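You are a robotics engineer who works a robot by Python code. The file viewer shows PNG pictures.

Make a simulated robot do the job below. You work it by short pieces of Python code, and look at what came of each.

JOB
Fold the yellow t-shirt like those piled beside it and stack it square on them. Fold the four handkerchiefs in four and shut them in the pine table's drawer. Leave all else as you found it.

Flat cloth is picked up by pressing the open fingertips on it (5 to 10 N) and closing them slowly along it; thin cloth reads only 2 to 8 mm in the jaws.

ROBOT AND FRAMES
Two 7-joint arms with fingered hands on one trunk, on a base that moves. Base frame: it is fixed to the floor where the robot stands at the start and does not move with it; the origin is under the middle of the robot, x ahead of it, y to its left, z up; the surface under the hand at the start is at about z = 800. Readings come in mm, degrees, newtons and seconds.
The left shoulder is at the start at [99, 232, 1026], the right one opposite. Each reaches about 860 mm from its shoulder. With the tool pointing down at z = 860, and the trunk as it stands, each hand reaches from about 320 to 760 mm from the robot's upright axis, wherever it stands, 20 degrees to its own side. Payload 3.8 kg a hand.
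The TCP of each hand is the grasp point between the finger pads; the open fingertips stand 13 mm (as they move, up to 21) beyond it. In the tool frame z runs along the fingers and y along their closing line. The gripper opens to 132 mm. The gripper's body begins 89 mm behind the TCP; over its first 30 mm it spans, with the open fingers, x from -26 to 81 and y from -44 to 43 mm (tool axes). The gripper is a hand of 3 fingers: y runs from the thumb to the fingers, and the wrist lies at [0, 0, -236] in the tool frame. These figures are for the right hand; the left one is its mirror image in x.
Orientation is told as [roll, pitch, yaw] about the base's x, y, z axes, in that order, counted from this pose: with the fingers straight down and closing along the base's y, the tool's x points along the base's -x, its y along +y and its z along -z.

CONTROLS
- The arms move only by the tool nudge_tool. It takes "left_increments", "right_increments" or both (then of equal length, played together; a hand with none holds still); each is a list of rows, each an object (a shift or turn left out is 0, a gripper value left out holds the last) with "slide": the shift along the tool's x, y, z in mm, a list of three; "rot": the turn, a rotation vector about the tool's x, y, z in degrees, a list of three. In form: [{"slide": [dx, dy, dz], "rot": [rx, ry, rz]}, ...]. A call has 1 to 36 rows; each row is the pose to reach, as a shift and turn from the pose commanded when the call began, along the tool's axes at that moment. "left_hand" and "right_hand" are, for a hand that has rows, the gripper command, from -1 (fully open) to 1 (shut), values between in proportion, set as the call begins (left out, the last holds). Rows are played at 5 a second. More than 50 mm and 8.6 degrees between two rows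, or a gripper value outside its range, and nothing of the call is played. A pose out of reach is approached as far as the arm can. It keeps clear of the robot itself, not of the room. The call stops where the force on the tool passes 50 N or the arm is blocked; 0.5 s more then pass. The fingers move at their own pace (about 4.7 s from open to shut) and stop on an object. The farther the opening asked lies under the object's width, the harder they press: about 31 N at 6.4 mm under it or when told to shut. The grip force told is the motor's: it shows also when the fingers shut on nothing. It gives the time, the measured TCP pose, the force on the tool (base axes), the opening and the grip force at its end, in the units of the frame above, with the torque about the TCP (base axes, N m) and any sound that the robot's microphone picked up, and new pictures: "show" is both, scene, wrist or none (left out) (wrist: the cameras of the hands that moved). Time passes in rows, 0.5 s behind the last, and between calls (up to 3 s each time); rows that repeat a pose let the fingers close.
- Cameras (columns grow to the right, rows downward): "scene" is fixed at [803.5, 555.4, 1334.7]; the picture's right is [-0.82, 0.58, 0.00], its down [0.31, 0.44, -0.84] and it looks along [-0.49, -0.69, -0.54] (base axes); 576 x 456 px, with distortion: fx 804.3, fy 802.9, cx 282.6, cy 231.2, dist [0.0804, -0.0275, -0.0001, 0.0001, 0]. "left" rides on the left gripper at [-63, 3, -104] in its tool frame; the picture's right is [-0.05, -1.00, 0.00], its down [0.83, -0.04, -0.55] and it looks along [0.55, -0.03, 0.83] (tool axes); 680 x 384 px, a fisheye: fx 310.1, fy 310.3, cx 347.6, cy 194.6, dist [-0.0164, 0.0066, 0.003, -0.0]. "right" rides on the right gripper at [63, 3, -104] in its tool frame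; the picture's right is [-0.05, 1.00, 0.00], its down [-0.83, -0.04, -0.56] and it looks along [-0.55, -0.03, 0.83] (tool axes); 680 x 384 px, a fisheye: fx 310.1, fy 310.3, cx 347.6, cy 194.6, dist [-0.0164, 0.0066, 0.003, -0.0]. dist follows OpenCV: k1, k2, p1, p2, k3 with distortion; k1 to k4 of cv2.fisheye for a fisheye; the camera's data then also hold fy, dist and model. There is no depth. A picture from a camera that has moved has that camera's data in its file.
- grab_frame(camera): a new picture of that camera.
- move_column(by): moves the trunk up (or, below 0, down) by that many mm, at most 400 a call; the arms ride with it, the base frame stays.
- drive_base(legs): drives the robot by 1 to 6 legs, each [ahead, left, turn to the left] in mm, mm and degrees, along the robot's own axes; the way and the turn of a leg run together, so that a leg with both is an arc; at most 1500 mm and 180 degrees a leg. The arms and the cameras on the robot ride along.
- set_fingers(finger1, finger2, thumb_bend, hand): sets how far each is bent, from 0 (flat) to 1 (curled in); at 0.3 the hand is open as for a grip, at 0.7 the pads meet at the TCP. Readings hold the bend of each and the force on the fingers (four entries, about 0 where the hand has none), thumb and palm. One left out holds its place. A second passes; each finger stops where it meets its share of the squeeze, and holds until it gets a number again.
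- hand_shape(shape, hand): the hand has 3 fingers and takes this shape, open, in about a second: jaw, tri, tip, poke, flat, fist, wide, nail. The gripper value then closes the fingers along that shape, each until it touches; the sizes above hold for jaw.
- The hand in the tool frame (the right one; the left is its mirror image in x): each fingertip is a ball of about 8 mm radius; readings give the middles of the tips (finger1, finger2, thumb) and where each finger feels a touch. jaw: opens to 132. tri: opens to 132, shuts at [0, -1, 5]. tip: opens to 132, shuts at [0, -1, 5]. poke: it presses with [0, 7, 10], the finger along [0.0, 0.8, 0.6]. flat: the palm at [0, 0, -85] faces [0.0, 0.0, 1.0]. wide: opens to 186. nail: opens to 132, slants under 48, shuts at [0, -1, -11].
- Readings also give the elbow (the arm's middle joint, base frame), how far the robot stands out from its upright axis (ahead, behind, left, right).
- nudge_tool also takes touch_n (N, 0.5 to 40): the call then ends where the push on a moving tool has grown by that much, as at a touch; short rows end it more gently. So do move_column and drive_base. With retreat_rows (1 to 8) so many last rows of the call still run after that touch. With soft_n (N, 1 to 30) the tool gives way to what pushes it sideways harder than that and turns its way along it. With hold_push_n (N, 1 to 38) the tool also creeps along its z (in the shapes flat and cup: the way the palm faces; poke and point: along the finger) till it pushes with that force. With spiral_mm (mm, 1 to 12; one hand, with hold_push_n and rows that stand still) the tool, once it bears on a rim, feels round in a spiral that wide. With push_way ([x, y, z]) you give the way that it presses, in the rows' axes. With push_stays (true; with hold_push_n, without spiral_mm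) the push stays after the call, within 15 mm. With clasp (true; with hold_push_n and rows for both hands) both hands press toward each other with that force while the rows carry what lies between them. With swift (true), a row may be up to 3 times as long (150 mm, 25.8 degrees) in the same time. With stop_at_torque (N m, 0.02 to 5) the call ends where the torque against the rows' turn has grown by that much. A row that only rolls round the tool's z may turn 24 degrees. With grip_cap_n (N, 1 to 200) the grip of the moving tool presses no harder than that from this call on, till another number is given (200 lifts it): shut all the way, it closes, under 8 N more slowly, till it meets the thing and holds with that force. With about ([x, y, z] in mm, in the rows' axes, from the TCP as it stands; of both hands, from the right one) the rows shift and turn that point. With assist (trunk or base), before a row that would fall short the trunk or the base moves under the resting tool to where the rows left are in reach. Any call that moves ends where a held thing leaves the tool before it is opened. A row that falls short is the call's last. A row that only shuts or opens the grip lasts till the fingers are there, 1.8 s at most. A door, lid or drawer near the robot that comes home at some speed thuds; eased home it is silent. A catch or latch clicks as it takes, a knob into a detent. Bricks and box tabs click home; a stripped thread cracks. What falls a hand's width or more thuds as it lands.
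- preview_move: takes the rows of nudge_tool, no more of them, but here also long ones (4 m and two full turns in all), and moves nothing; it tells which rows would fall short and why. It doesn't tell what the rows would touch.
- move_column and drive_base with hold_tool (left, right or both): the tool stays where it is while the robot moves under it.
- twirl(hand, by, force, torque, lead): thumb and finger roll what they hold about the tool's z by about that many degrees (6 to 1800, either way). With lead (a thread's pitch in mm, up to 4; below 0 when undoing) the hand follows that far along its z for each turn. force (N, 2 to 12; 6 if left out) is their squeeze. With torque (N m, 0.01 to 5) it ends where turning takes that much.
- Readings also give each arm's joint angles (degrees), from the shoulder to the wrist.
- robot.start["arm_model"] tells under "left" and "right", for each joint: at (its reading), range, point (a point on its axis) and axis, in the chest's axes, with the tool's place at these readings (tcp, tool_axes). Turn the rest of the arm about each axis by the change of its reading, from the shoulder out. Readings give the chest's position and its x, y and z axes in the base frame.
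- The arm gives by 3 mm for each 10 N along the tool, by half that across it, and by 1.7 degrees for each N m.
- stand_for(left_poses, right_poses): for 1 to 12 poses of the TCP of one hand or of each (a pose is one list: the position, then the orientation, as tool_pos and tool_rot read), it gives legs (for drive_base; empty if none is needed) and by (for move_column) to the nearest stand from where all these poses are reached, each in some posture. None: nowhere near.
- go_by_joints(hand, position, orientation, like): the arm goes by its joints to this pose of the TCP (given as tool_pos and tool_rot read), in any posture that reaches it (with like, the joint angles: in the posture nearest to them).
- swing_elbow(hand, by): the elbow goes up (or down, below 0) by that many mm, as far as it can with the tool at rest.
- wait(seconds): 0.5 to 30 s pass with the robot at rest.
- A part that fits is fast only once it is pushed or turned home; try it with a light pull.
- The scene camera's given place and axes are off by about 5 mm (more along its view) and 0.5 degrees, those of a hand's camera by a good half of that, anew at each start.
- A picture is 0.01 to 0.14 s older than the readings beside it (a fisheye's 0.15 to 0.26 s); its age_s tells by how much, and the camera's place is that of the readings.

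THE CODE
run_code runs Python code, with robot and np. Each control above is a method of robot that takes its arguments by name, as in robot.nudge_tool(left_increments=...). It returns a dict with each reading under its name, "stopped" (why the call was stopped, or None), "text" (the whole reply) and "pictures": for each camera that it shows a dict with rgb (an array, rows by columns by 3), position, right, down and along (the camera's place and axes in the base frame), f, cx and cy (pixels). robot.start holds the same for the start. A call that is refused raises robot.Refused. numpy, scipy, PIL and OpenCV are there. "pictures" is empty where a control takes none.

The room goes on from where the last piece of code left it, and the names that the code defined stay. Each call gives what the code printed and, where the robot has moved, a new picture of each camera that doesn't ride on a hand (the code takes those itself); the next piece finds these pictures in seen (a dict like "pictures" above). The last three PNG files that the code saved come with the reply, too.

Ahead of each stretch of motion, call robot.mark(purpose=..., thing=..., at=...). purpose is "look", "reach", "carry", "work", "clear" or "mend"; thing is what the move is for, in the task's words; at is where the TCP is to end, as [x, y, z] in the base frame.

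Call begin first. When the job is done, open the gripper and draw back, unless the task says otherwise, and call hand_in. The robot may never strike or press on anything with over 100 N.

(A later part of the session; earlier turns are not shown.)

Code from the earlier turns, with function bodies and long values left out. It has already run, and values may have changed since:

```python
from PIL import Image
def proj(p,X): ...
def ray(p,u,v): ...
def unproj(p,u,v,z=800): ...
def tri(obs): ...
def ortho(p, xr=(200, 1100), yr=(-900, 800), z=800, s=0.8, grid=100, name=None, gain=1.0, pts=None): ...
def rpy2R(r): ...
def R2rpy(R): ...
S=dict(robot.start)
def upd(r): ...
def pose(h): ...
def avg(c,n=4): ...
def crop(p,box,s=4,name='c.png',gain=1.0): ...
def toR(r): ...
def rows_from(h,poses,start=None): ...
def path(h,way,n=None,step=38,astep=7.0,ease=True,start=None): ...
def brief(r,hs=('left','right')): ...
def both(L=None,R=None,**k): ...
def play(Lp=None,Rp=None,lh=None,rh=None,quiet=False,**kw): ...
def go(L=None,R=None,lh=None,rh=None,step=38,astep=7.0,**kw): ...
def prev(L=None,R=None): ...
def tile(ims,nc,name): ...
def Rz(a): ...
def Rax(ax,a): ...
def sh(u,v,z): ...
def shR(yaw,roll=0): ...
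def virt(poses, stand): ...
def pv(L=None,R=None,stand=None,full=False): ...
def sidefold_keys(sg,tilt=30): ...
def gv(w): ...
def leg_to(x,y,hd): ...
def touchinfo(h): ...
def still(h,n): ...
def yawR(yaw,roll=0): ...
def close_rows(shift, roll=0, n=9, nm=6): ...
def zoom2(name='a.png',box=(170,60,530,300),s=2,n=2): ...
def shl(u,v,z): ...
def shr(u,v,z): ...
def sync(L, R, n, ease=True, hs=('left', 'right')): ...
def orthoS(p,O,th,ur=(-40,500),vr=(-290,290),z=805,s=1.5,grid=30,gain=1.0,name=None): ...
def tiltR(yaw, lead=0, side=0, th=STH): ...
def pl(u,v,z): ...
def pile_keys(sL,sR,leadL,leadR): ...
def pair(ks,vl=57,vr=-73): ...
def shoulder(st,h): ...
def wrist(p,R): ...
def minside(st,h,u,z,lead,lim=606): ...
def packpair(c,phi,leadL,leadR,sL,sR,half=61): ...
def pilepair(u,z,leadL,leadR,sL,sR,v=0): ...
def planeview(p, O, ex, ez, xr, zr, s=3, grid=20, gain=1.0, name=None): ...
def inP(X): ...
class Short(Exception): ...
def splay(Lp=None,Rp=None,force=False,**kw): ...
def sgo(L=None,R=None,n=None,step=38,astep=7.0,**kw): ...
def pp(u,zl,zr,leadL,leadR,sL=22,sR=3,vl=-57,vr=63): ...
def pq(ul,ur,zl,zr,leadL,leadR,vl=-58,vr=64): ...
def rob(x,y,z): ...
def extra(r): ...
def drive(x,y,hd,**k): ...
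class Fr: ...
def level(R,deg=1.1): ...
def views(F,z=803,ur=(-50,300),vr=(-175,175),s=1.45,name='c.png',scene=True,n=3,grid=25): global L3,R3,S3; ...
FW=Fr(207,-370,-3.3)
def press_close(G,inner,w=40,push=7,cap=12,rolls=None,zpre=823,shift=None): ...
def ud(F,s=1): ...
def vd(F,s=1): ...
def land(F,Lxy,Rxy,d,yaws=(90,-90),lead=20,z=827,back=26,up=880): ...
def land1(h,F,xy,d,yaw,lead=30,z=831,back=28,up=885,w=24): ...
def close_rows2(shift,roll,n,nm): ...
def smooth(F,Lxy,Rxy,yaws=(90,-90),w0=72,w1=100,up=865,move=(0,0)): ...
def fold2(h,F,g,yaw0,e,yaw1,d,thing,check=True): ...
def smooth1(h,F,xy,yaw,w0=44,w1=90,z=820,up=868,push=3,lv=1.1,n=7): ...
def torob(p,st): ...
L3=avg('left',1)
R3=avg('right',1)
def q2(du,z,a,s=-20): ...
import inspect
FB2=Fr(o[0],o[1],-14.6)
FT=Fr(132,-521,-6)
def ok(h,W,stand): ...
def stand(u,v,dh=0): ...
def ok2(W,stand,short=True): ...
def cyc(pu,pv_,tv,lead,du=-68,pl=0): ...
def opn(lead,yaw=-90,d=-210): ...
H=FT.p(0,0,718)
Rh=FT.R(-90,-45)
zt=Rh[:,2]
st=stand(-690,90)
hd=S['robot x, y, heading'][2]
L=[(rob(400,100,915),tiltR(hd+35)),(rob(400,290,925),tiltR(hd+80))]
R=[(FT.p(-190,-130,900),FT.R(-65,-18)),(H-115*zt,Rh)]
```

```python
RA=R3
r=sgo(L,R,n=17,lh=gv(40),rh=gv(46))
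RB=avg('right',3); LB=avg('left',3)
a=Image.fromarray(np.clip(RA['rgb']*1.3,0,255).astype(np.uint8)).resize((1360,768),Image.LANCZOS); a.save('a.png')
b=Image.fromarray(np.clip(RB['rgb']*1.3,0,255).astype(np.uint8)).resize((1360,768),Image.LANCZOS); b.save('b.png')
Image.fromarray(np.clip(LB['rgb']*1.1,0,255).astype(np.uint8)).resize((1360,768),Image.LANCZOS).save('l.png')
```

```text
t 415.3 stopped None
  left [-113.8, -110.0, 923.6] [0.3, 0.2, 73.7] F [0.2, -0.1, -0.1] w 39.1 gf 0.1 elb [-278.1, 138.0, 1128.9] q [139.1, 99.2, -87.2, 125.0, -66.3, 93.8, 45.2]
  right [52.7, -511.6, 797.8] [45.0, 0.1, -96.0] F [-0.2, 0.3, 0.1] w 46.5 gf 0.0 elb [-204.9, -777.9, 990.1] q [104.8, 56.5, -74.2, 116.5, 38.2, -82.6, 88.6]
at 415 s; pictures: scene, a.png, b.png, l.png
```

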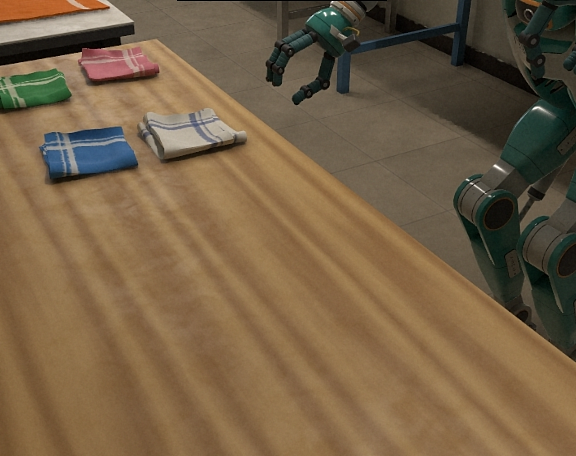

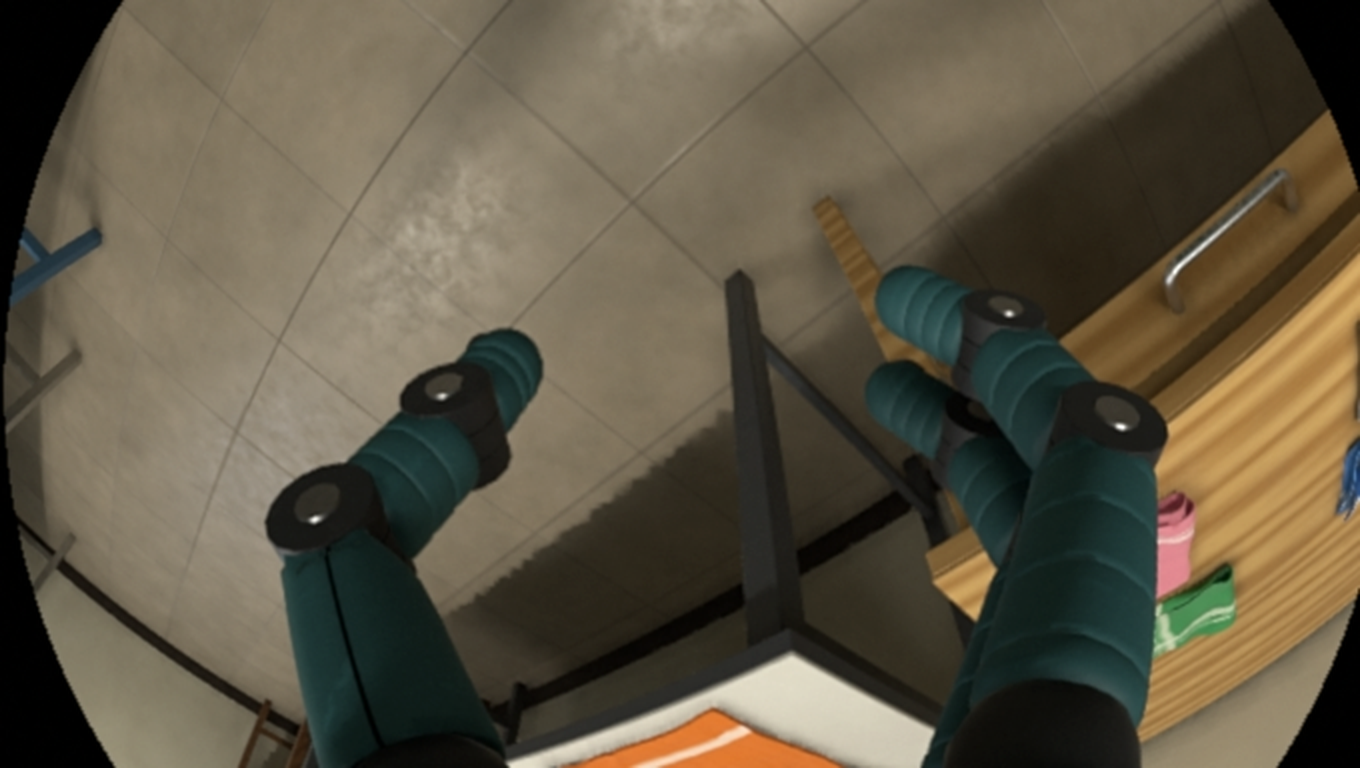

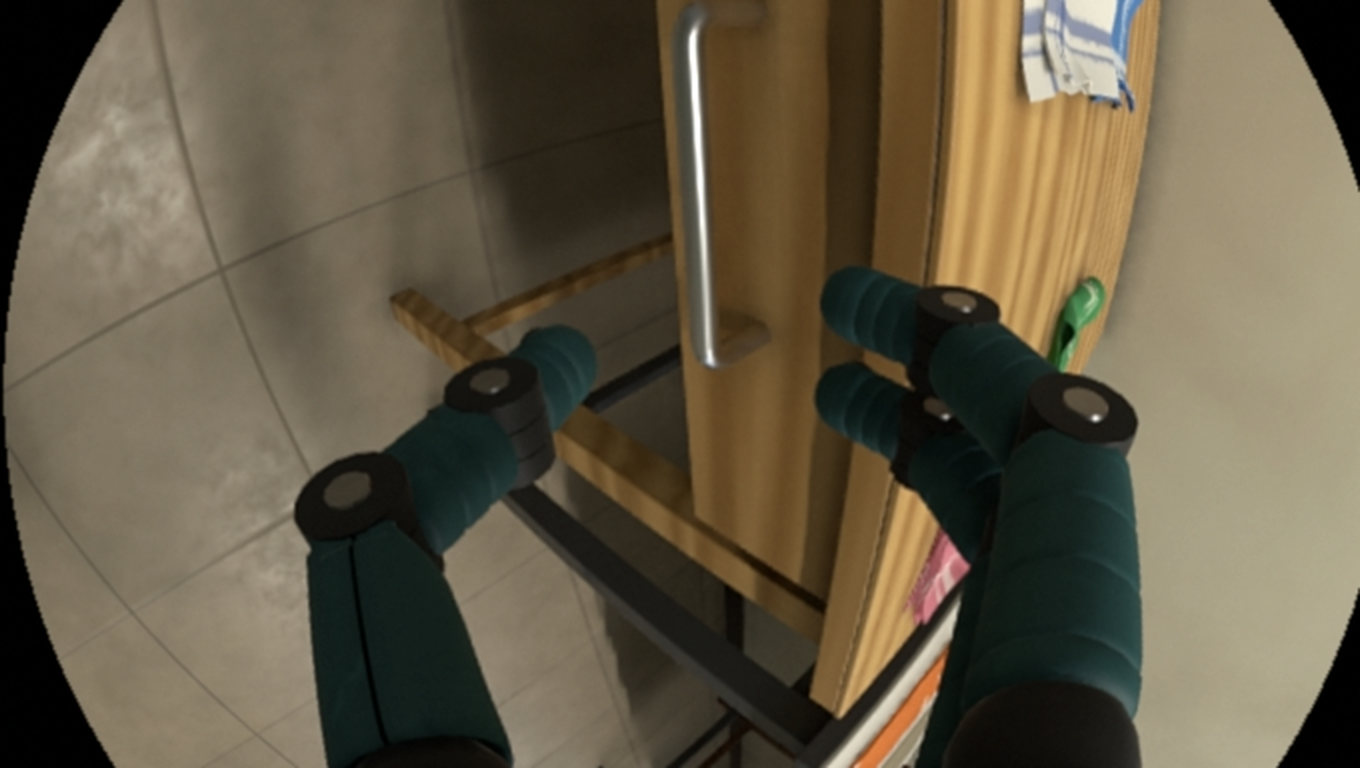

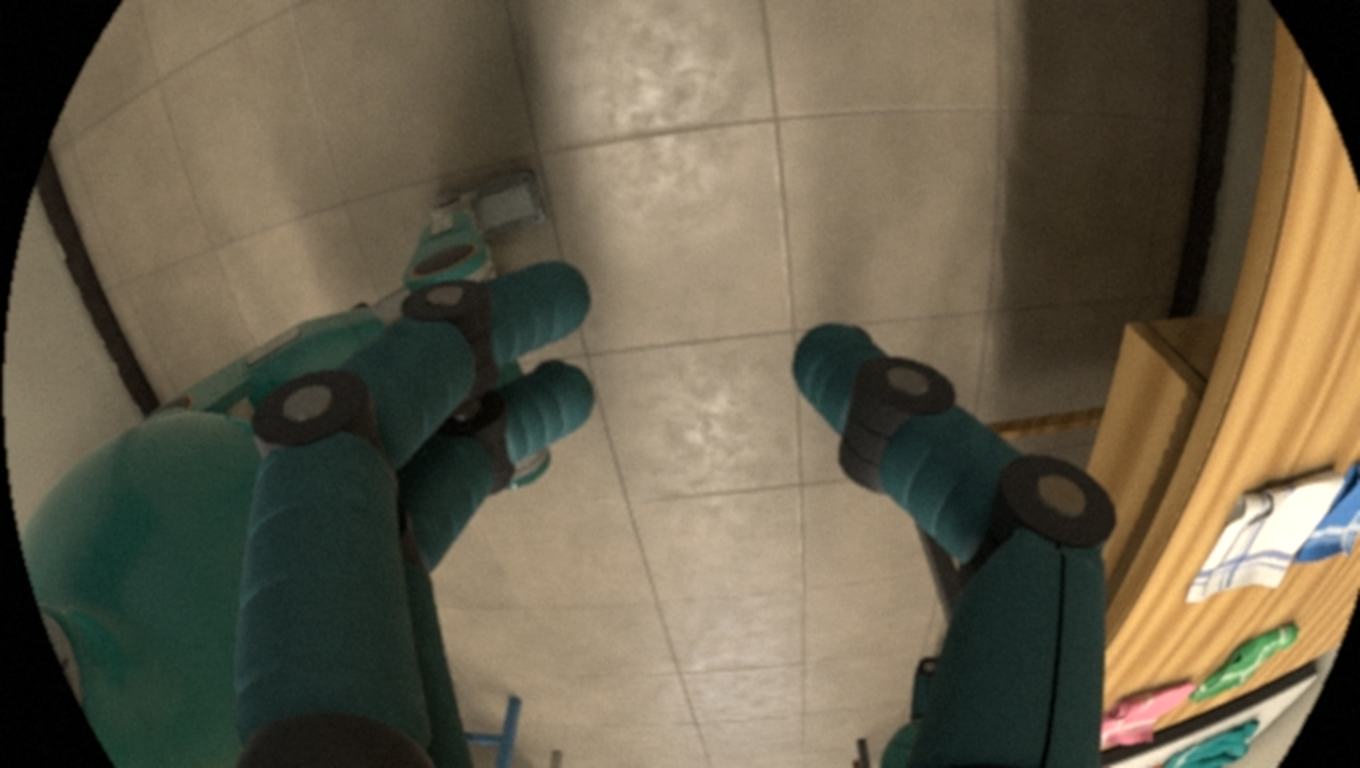

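```python
pts={'Lc':((1281,177),(690,17)),'Rc':((1170,282),(707,358)),'Lp':((1292,207),(760,15)),'Rp':((1177,307),(762,335)),'tablecorner':((933,582),(838,716))}
for k,(a,b) in pts.items():
    X=tri([(RA,a[0]/2,a[1]/2),(RB,b[0]/2,b[1]/2)])
    X0=X[0] if isinstance(X,tuple) else X
    print(k,X,np.round(FT.inv(X0),1),X0[2])
ims=[orthoS(p,FT.O,FT.th,ur=(-30,70),vr=(-100,110),z=718,s=4,grid=10,gain=1.3) for p in (RA,RB)]
tile(ims,2,'c.png')
# table edge direction from picture B
for px in ((948,10),(940,200),(925,280),(885,500),(838,716)):
    print(np.round(FT.inv(unproj(RB,px[0]/2,px[1]/2,803)),1))
```

```text
Lc (array([ 137.6818875 , -455.1768115 ,  724.30631062]), [np.float64(0.7033902540886964), np.float64(0.7033902540886314)]) [ -1.2  66.1 724.3] 724.3063106178038
Rc (array([ 128.7912367 , -588.47148312,  721.82183854]), [np.float64(3.034585645036244), np.float64(3.034585645036233)]) [  3.9 -67.4 721.8] 721.8218385384632
Lp (array([ 164.1505596 , -457.81013215,  730.70984612]), [np.float64(0.23532935025195229), np.float64(0.23532935025194898)]) [ 25.4  66.2 730.7] 730.709846122392
Rp (array([ 156.57093334, -591.99623002,  723.5474241 ]), [np.float64(0.3138859007790119), np.float64(0.313885900778858)]) [ 31.9 -68.  723.5] 723.5474241044876
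tablecorner (array([ 130.51041533, -850.57756055,  799.2956353 ]), [np.float64(0.9998838402647832), np.float64(0.9998838402646837)]) [  33.  -327.9  799.3] 799.2956353018985
[ 20.6  69.6 803. ]
[ 22.2  11.6 803. ]
[ 17.  -13.5 803. ]
[  12.9 -104.   803. ]
[  21.6 -305.2  803. ]
at 415 s; pictures: c.png
```

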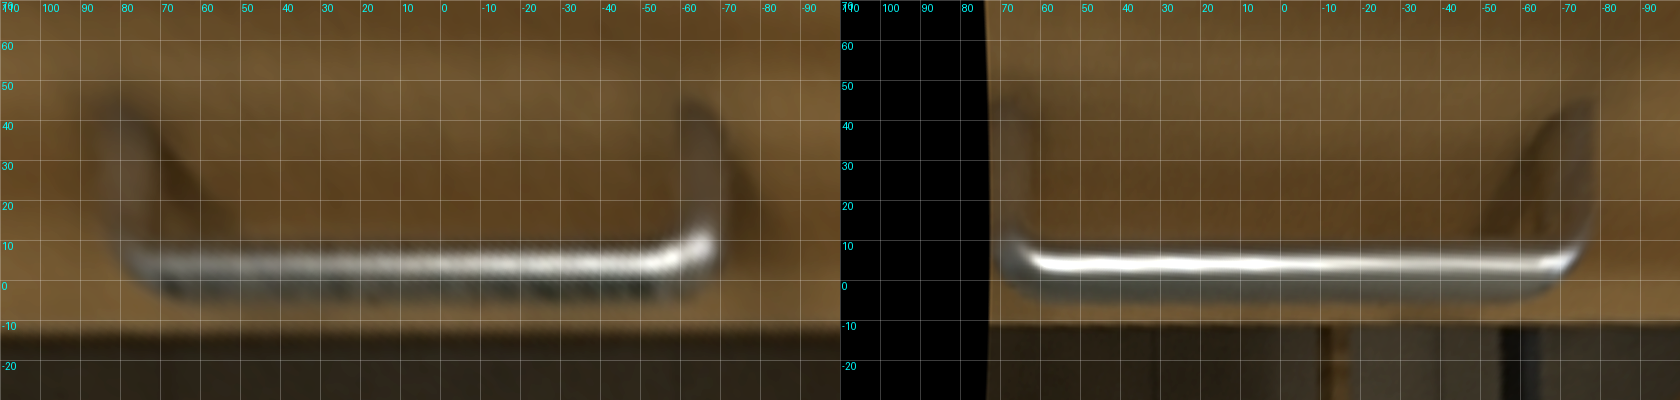

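```python
H=FT.p(-3,-2,723); zt=Rh[:,2]
r=sgo(None,[(H-25*zt,Rh)],n=6,rh=gv(27),quiet=True)
r=sgo(None,[(H+5*zt,Rh)],n=4,touch_n=6)
RB2=avg('right',3)
Image.fromarray(np.clip(RB2['rgb']*1.3,0,255).astype(np.uint8)).resize((1360,768),Image.LANCZOS).save('b.png')
print(S['right_finger forces'],S['right_fingertips'])
ims=[orthoS(p,FT.O,FT.th,ur=(-30,70),vr=(-100,110),z=723,s=4,grid=10,gain=1.3) for p in (RB,RB2)]
tile(ims,2,'c.png')
```

```text
t 418.4 stopped None
  right [132.0, -523.2, 720.0] [44.7, -0.4, -96.0] F [0.1, 0.3, 0.0] w 27.3 gf 0.0 elb [-194.2, -749.1, 950.1] q [100.4, 49.0, -77.3, 94.0, 33.3, -67.4, 82.1]
[0.1, 0.0, 0.0, 0.0, 0.1, 0.0] [[12.5, 21.1, 5.1], [-11.9, 20.8, 4.9], [-0.1, -22.4, 3.3]]
at 418 s; pictures: scene, b.png, c.png
```

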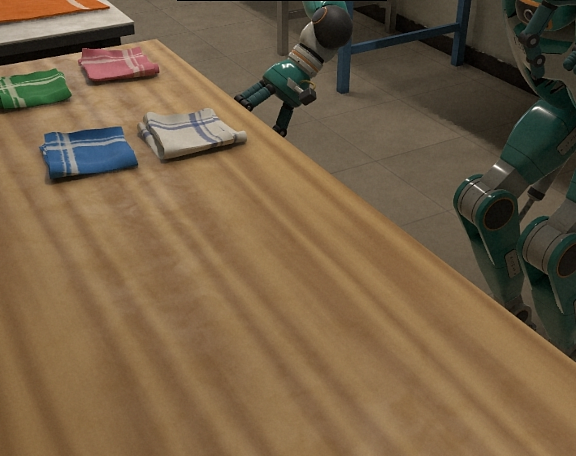

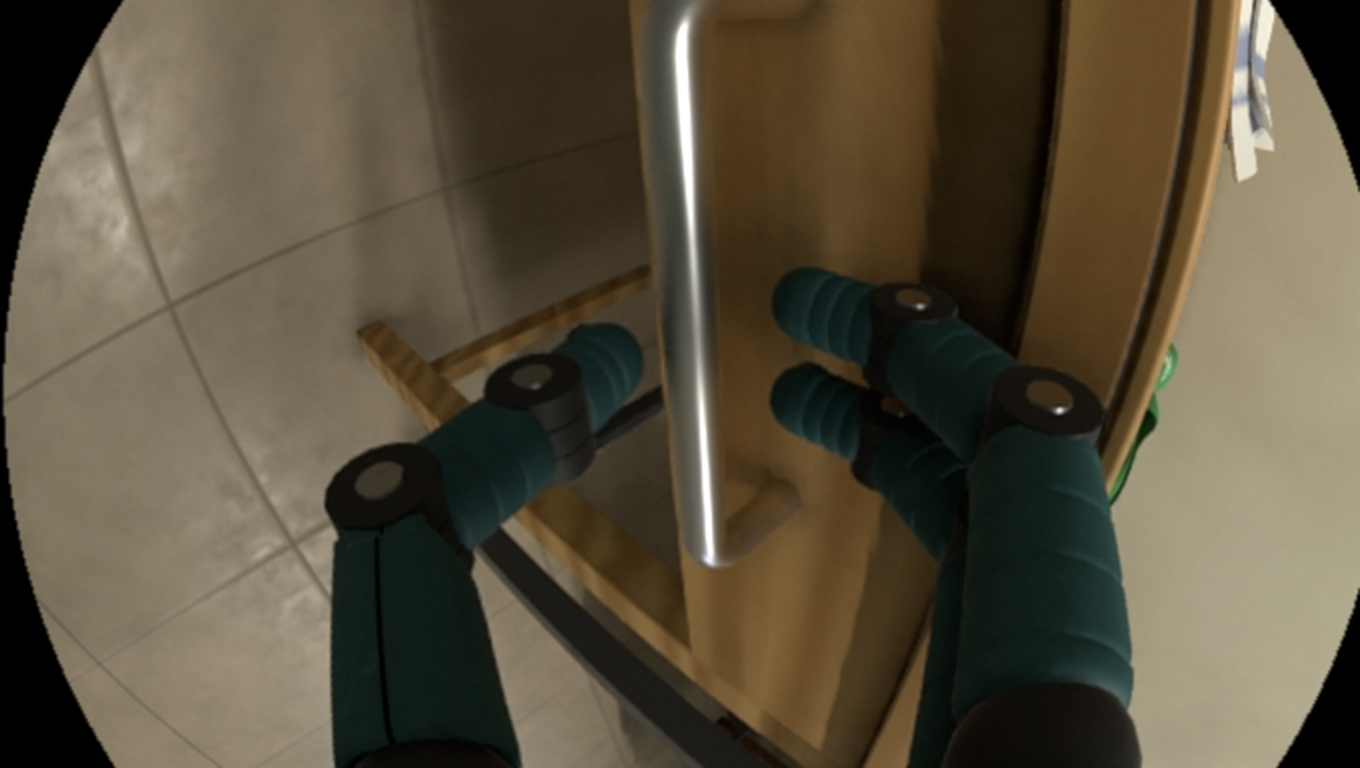

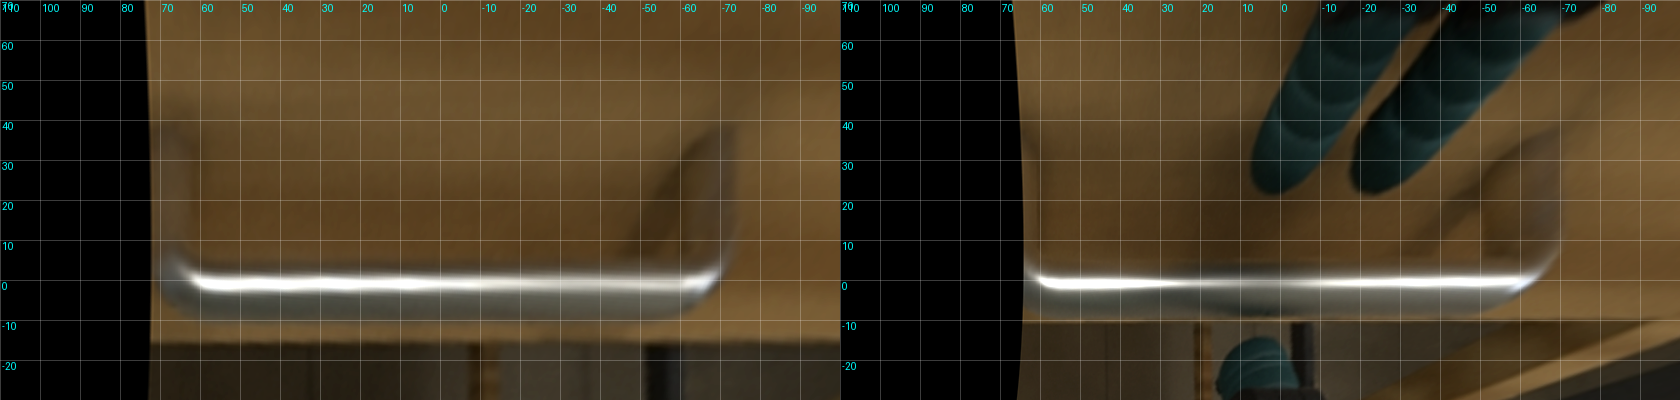

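```python
def line_uz(obs):
    A=[];b=[]
    for p,u,v in obs:
        o=np.array(p['position']); d=np.array(ray(p,u,v)).ravel()[-3:] if not isinstance(ray(p,u,v),tuple) else ray(p,u,v)[1]
        O=FT.inv(o); D=Rz(-FT.th)@d
        n=np.array([-D[2],D[0]]); n/=np.linalg.norm(n); A.append(n); b.append(n@[O[0],o[2]])
    return np.linalg.lstsq(np.array(A),np.array(b),rcond=None)[0]
print('lower table edge',line_uz([(RB,877/2,200/2),(RB2,1046/2,200/2)]))
print('upper table edge',line_uz([(RB,940/2,200/2),(RB2,1180/2,200/2)]))
print('drawer bottom edge',line_uz([(RB,668/2,150/2),(RB2,641/2,150/2)]))
print(np.round(FT.inv(np.array(S['right_tool_pos'])),1))
```

```text
lower table edge [ 37.56485116 772.47280689]
upper table edge [ 39.18277567 795.95369311]
drawer bottom edge [ 30.7300261  672.68543394]
[ 2.0e-01 -2.2e+00  7.2e+02]
at 418 s; pictures: none, as the robot has not moved
```

```python
r=sgo(None,[(H+12*zt,Rh)],n=2,touch_n=5,quiet=True)
r=upd(robot.nudge_tool(right_increments=still('right',2),right_hand=1,grip_cap_n=200))
brief(r,['right']); print(S['right_finger forces'],S['right_fingertips'],S.get('right_touch'))
RB3=avg('right',2)
Image.fromarray(np.clip(RB3['rgb']*1.3,0,255).astype(np.uint8)).save('b.png')
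```

```text
t 421.3 stopped None
  right [139.6, -524.2, 708.1] [44.7, 0.0, -96.0] F [7.6, 1.0, -5.6] w 2.8 gf 30.3 elb [-193.1, -746.1, 943.9] q [99.6, 48.0, -77.5, 91.5, 32.5, -65.5, 81.9]
[9.9, 10.5, 0.0, 0.0, 21.1, 0.0] [[11.8, 1.5, 1.9], [-12.4, 2.0, 3.1], [-0.6, -6.1, 1.1]] [[10.0, 1.5, -3.8], [-9.8, 3.1, -4.1], [0.4, -3.7, -4.7]]
at 421 s; pictures: scene, b.png
```

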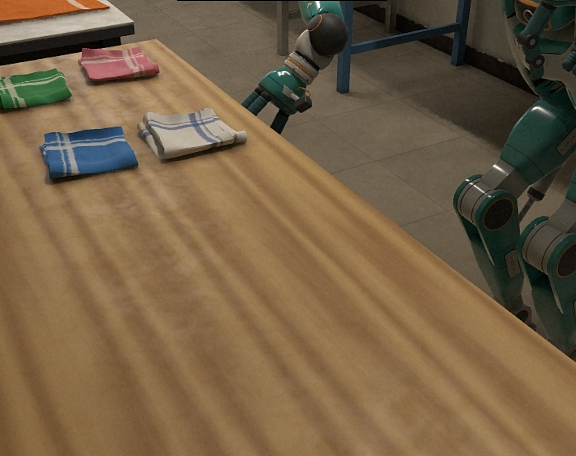

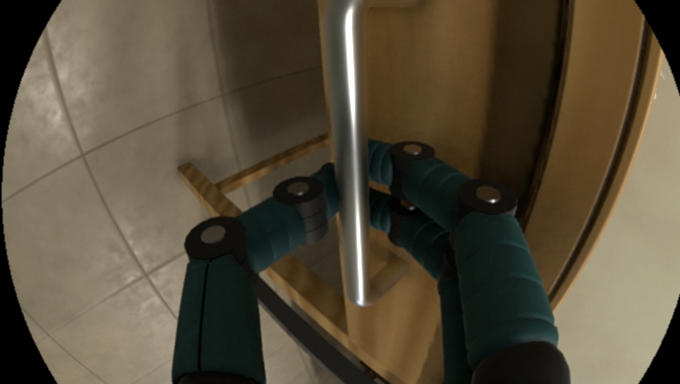

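```python
p0,Rc=pose('right'); Hgrip=p0.copy()
robot.mark(purpose='work',thing="pine table's drawer: pull open",at=[float(x) for x in p0+ud(FT,-210)])
ds=[4,10,19,31,45,60,76,92,108,124,138,150]
rows=[{'slide':[float(x) for x in Rc.T@ud(FT,-d)],'rot':[0,0,0]} for d in ds]
r=upd(robot.nudge_tool(right_increments=rows,soft_n=10))
brief(r,['right']); print(r['text'][-600:]); print(np.round(FT.inv(np.array(S['right_tool_pos'])),1))
RB3=avg('right',3); LB3=avg('left',3)
Image.fromarray(np.clip(RB3['rgb']*1.3,0,255).astype(np.uint8)).resize((1360,768),Image.LANCZOS).save('b.png')
Image.fromarray(np.clip(LB3['rgb']*1.1,0,255).astype(np.uint8)).resize((1360,768),Image.LANCZOS).save('l.png')
```

```text
t 424.1 stopped None
  right [-7.5, -510.9, 706.9] [44.7, 0.0, -96.3] F [9.8, -2.4, -5.6] w 1.6 gf 30.8 elb [-225.0, -784.1, 919.0] q [91.1, 53.7, -76.6, 123.4, 22.5, -86.8, 95.6]
, 0.1]
right_fingertips: [[12.1, 1.3, 3.0], [-12.4, 2.0, 3.1], [-0.1, -4.1, 1.0]]
right_touch: [[8.9, 3.0, -4.2], [-9.8, 4.0, -4.1], [-0.3, -2.3, -5.1]]
right_joint angles: [91.1, 53.7, -76.6, 123.4, 22.5, -86.8, 95.6]
right_elbow: [-225.0, -784.1, 919.0]
right joints allow a turn about the tool's z of: [160.0, -330.0]
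trunk travel left (down, up): [-315.0, 166.0]
robot x, y, heading: [-543.7, -355.7, -6.1]
stands out: [570.0, 280.0, 590.0, 460.0]
chest position: [-493.1, -359.2, 1015.6]
chest axes: [[0.8465, -0.0884, -0.525], [0.104, 0.9946, 0.0003], [0.5221, -0.0548, 0.8511]]
stops so far: 1
[-139.8   -4.5  706.9]
at 424 s; pictures: scene, b.png, l.png
```

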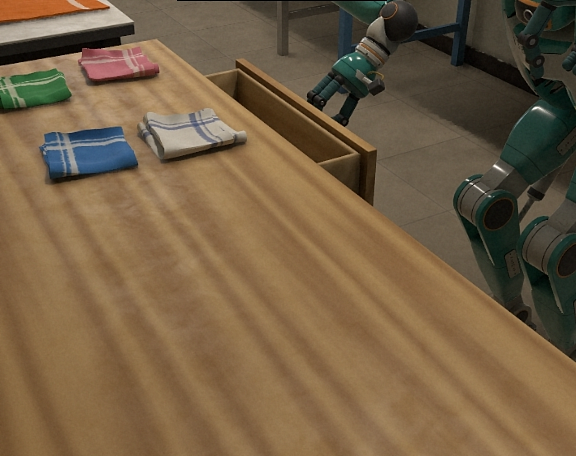

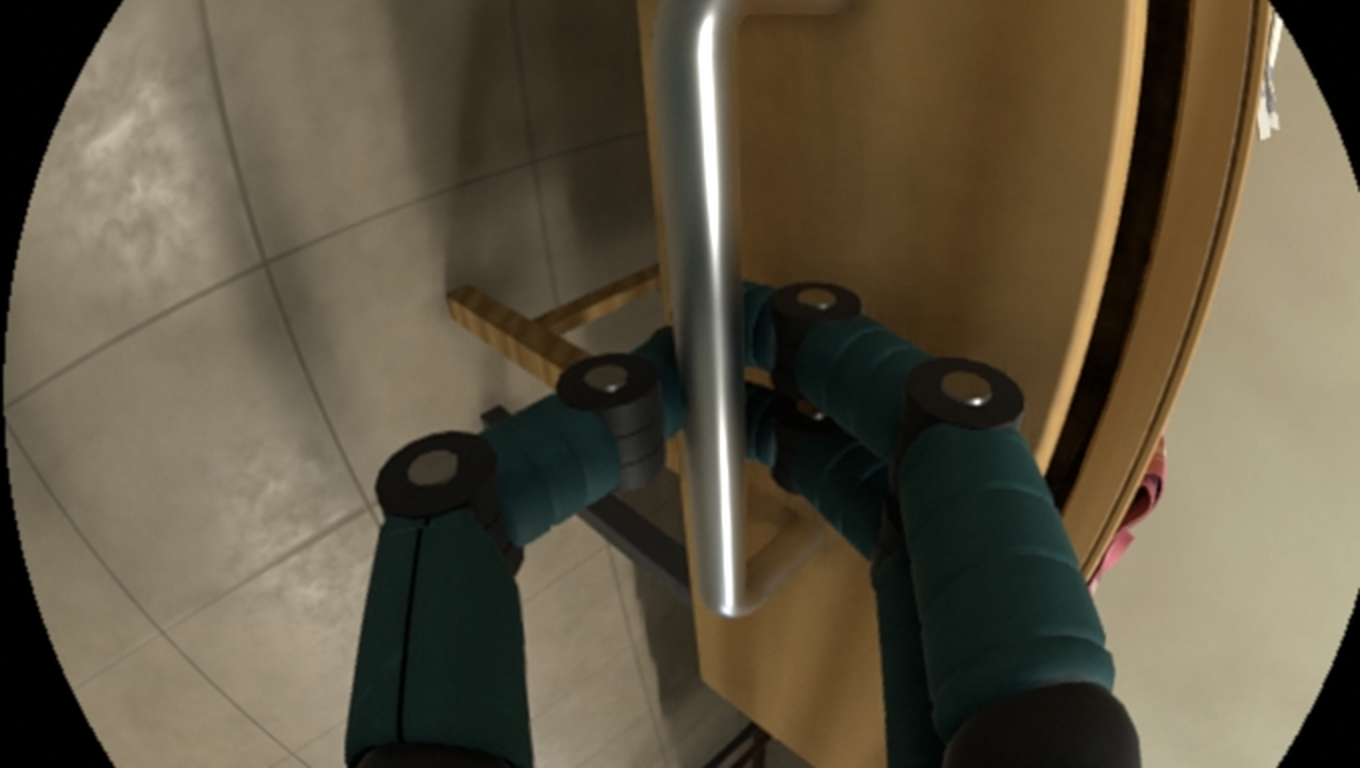

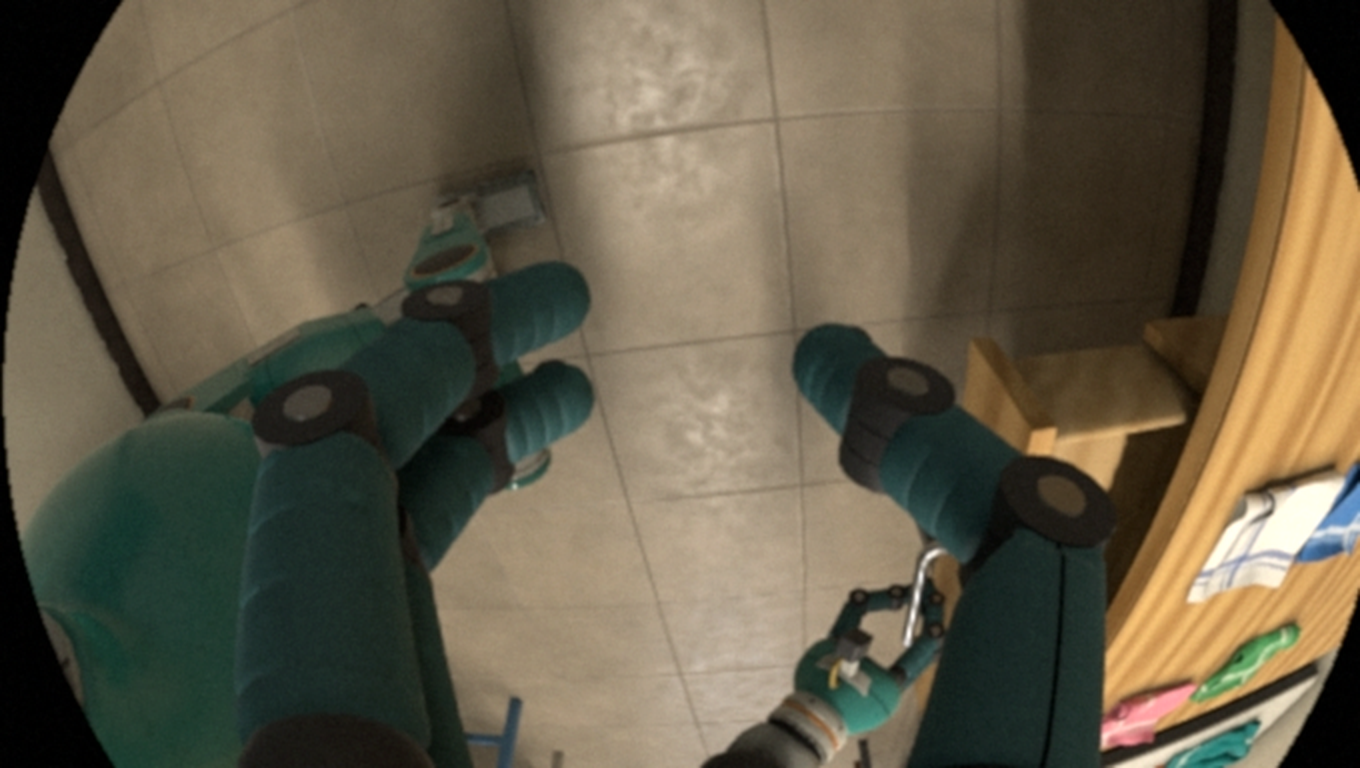

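```python
SC=avg('scene',4)
crop(SC,(190,40,390,220),5,'s.png',1.5)
crop(LB3,(450,140,640,330),5,'l.png',1.2)
```

```text
at 424 s; pictures: s.png, l.png
```

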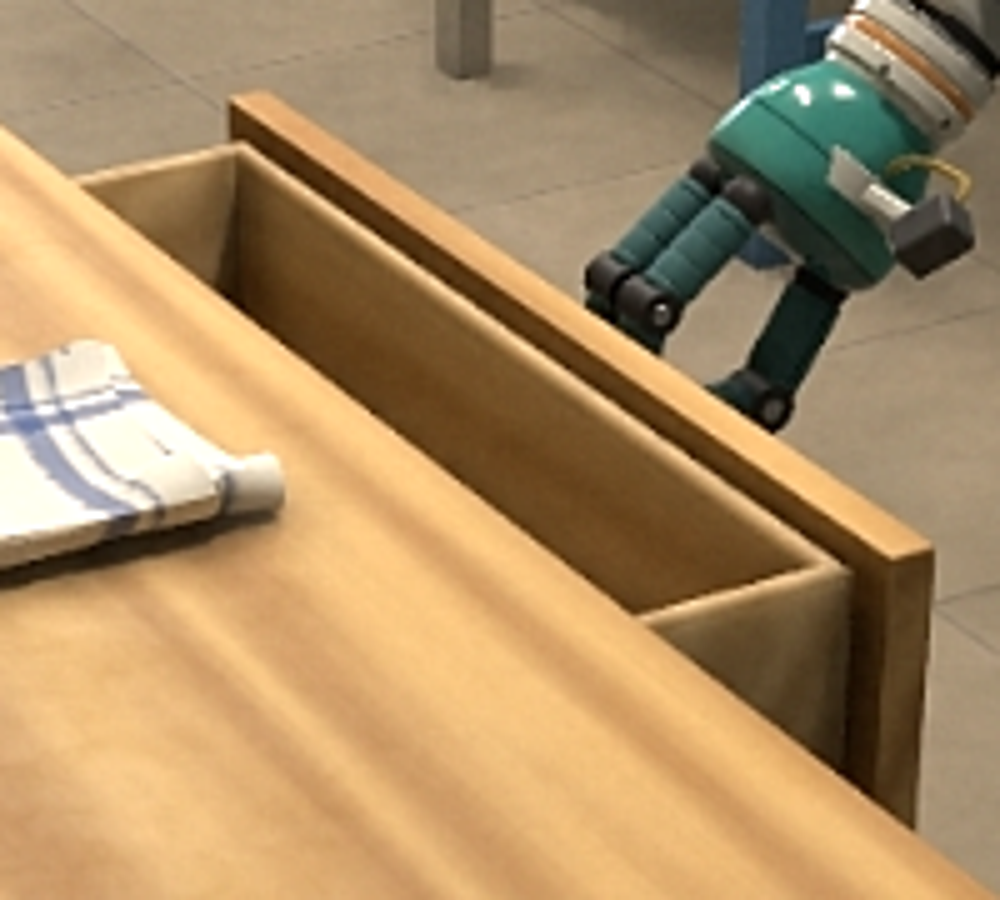

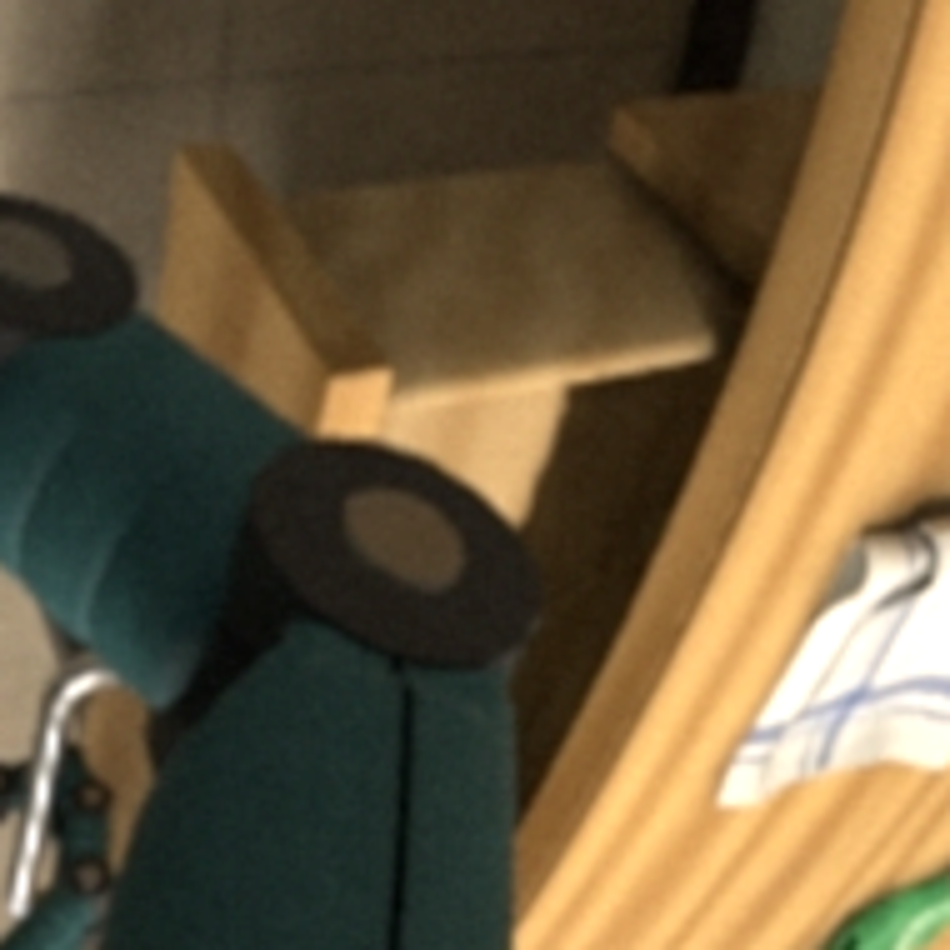

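```python
def s_(x,y): return (190+x/5-0.4,40+y/5-0.4)
def l_(x,y): return (450+x/5-0.4,140+y/5-0.4)
for nm,a,b in (('front top-left outer',(934,549),(330,378)),('front top-left inner',(888,560),(391,370))):
    X=tri([(SC,*s_(*a)),(LB3,*l_(*b))]); print(nm,np.round(FT.inv(X[0]),1),X[1])
for z in (770,):
    for nm,a in (('front TL outer',(934,549)),('front TL inner',(888,560)),('front TR outer',(265,90)),('front TR inner',(230,98))):
        print(z,nm,np.round(FT.inv(unproj(SC,*s_(*a),z)),1))
for z in (745,752,):
    for nm,a in (('box in L',(812,566)),('box out L',(850,570)),('box in R',(237,152)),('box L at edge',(640,618)),('box R at edge',(85,185))):
        print(z,nm,np.round(FT.inv(unproj(SC,*s_(*a),z)),1))
    print('left cam side wall top',np.round(FT.inv(unproj(LB3,*l_(560,375),z)),1))
for a in ((0,125),(500,505),(1000,893)):
    print('table edge',np.round(FT.inv(unproj(SC,*s_(*a),801)),1))
for z in (660,670):
    print(z,'front bottom-left outer',np.round(FT.inv(unproj(LB3,*l_(180,150),z)),1),'side bottom',np.round(FT.inv(unproj(LB3,*l_(450,178),z)),1))
```

```text
front top-left outer [-115.5  232.9  769.8] [np.float64(8.294564429623515), np.float64(8.294564429623739)]
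front top-left inner [-98.6 232.7 770.1] [np.float64(8.165276074517868), np.float64(8.165276074517783)]
770 front TL outer [-110.2  248.1  770. ]
770 front TL inner [-93.8 247.3 770. ]
770 front TR outer [-107.1 -197.6  770. ]
770 front TR inner [ -91.5 -196.6  770. ]
745 box in L [-99.3 199.3 745. ]
745 box out L [-108.2  207.5  745. ]
745 box in R [ -96.8 -203.   745. ]
745 box L at edge [-33.5 202.4 745. ]
745 box R at edge [ -31.  -201.1  745. ]
left cam side wall top [-12.9 189.  745. ]
752 box in L [-91.5 210.5 752. ]
752 box out L [-100.3  218.6  752. ]
752 box in R [ -89.1 -187.   752. ]
752 box L at edge [-26.5 213.5 752. ]
752 box R at edge [ -24.  -185.2  752. ]
left cam side wall top [-19.5 195.4 752. ]
table edge [  27.7 -139.2  801. ]
table edge [ 21.6 210.7 801. ]
table edge [ 20.1 460.5 801. ]
660 front bottom-left outer [-107.   220.8  660. ] side bottom [ -7.2 201.3 660. ]
670 front bottom-left outer [-111.7  226.9  670. ] side bottom [-14.5 207.9 670. ]
at 424 s; pictures: none, as the robot has not moved
```

```python
p0,Rc=pose('right')
ds=[6,18,32,45,55,60]
rows=[{'slide':[float(x) for x in Rc.T@ud(FT,-d)],'rot':[0,0,0]} for d in ds]
r=upd(robot.nudge_tool(right_increments=rows,soft_n=10))
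brief(r,['right']); Hopen,Rc=pose('right'); print(np.round(FT.inv(Hopen),1))
robot.mark(purpose='clear',thing="pine table's drawer handle",at=[float(x) for x in FT.p(-170,0,900)])
r=upd(robot.nudge_tool(right_increments=still('right',2),right_hand=gv(28))); brief(r,['right'])
zt=Rc[:,2]
R=[(Hopen-35*zt,Rc),(Hopen-45*zt+[0,0,50],FT.R(-80,-33)),(FT.p(-215,0,870),FT.R(-45,-12)),(FT.p(-200,10,900),FT.R(0,0))]
pv(None,R)
```

```text
t 425.8 stopped None
  right [-67.0, -505.5, 706.8] [44.8, -0.1, -96.4] F [10.3, -4.7, -6.4] w 1.6 gf 31.0 elb [-232.8, -783.9, 901.2] q [87.4, 52.8, -77.7, 133.7, 18.3, -96.6, 99.7]
[-199.5   -5.4  706.8]
t 427.9 stopped None
  right [-66.3, -505.6, 704.4] [44.8, -0.1, -96.4] F [-1.6, 0.3, -0.5] w 29.8 gf 0.0 elb [-234.0, -784.9, 899.1] q [87.1, 52.8, -77.7, 133.1, 17.9, -96.0, 99.5]
None every row is in reach
at 428 s; pictures: scene
```

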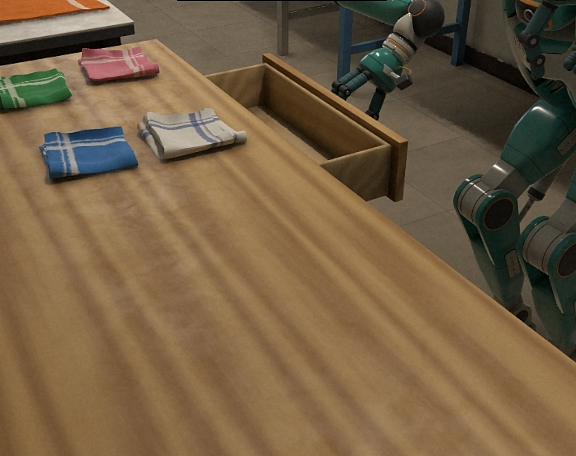

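```python
r=sgo(None,R[:1],n=3,quiet=True)
r=sgo(None,R[1:],n=16,rh=gv(46))
RD=avg('right',4); LD=avg('left',3); SD=avg('scene',3)
Image.fromarray(np.clip(RD['rgb']*1.3,0,255).astype(np.uint8)).resize((1360,768),Image.LANCZOS).save('b.png')
ims=[orthoS(p,FT.O,FT.th,ur=(-200,160),vr=(-260,260),z=676,s=1.3,grid=25,gain=1.3) for p in (RD,LD,SD)]
tile(ims,3,'c.png')
```

```text
t 432.5 stopped None
  right [-65.0, -489.2, 899.9] [0.1, 0.0, -5.8] F [0.1, 0.1, 0.0] w 46.5 gf 0.0 elb [-190.9, -752.2, 1066.0] q [119.3, 54.8, -61.9, 102.3, 99.4, -102.6, -14.1]
at 433 s; pictures: scene, b.png
```

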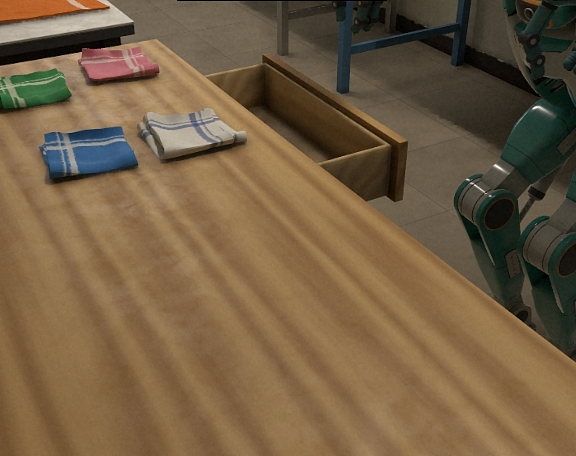

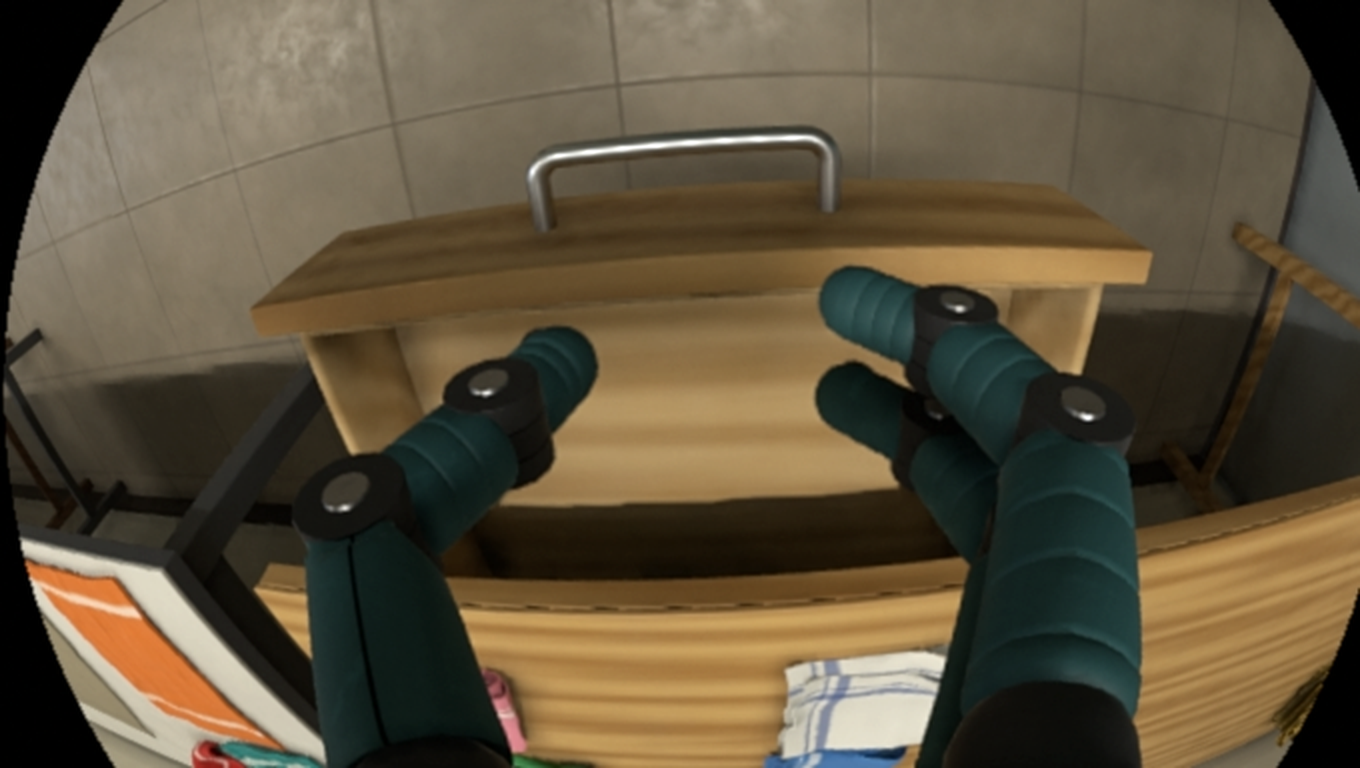

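```python
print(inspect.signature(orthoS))
for z in (770,):
    for nm,a in (('front TR outer',(252,312)),('front TR inner',(260,336)),('front TL outer',(1150,252)),('front TL inner',(1145,282))):
        print(z,nm,np.round(FT.inv(unproj(RD,a[0]/2,a[1]/2,z)),1))
for z in (750,):
    for nm,a in (('wall R top',(310,345)),('wall R top2',(355,448)),('wall L top',(1092,290)),('wall L top2',(1078,365))):
        print(z,nm,np.round(FT.inv(unproj(RD,a[0]/2,a[1]/2,z)),1))
for z in (665,675,685):
    for nm,a in (('floor R',(395,330)),('floor R2',(420,405)),('floor L',(1010,292)),('floor L2',(1007,320))):
        print(z,nm,np.round(FT.inv(unproj(RD,a[0]/2,a[1]/2,z)),1))
for a in ((260,590),(480,607),(700,610),(950,590),(1300,500)):
    print('table edge',np.round(FT.inv(unproj(RD,a[0]/2,a[1]/2,803)),1))
print('handle',[np.round(FT.inv(unproj(RD,a[0]/2,a[1]/2,718)),1) for a in ((600,150),(690,141),(780,135))])
ims=[orthoS(p,FT.O,FT.th,ur=(-200,160),vr=(-260,260),z=676,s=1.2,grid=25,gain=1.3) for p in (RD,LD,SD)]
tile(ims,3,'c2.png')
```

```text
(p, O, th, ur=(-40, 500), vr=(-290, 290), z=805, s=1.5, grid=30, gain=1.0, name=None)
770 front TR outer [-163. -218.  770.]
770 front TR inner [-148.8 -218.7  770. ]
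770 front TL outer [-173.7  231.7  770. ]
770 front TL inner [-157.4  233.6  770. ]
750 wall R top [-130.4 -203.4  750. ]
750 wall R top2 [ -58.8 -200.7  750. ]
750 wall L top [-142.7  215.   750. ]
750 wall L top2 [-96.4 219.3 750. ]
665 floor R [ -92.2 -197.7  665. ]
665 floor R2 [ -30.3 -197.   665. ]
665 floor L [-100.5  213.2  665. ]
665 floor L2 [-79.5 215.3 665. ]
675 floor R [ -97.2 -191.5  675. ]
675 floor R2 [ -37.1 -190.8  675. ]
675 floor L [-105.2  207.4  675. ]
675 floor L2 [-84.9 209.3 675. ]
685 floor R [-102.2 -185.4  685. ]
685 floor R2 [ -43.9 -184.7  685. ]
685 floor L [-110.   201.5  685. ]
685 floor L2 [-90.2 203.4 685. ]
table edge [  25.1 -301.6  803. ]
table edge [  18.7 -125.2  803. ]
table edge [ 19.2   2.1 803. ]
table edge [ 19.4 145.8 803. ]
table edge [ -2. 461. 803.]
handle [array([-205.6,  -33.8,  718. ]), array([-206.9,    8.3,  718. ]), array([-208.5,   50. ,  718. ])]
at 433 s; pictures: c2.png
```

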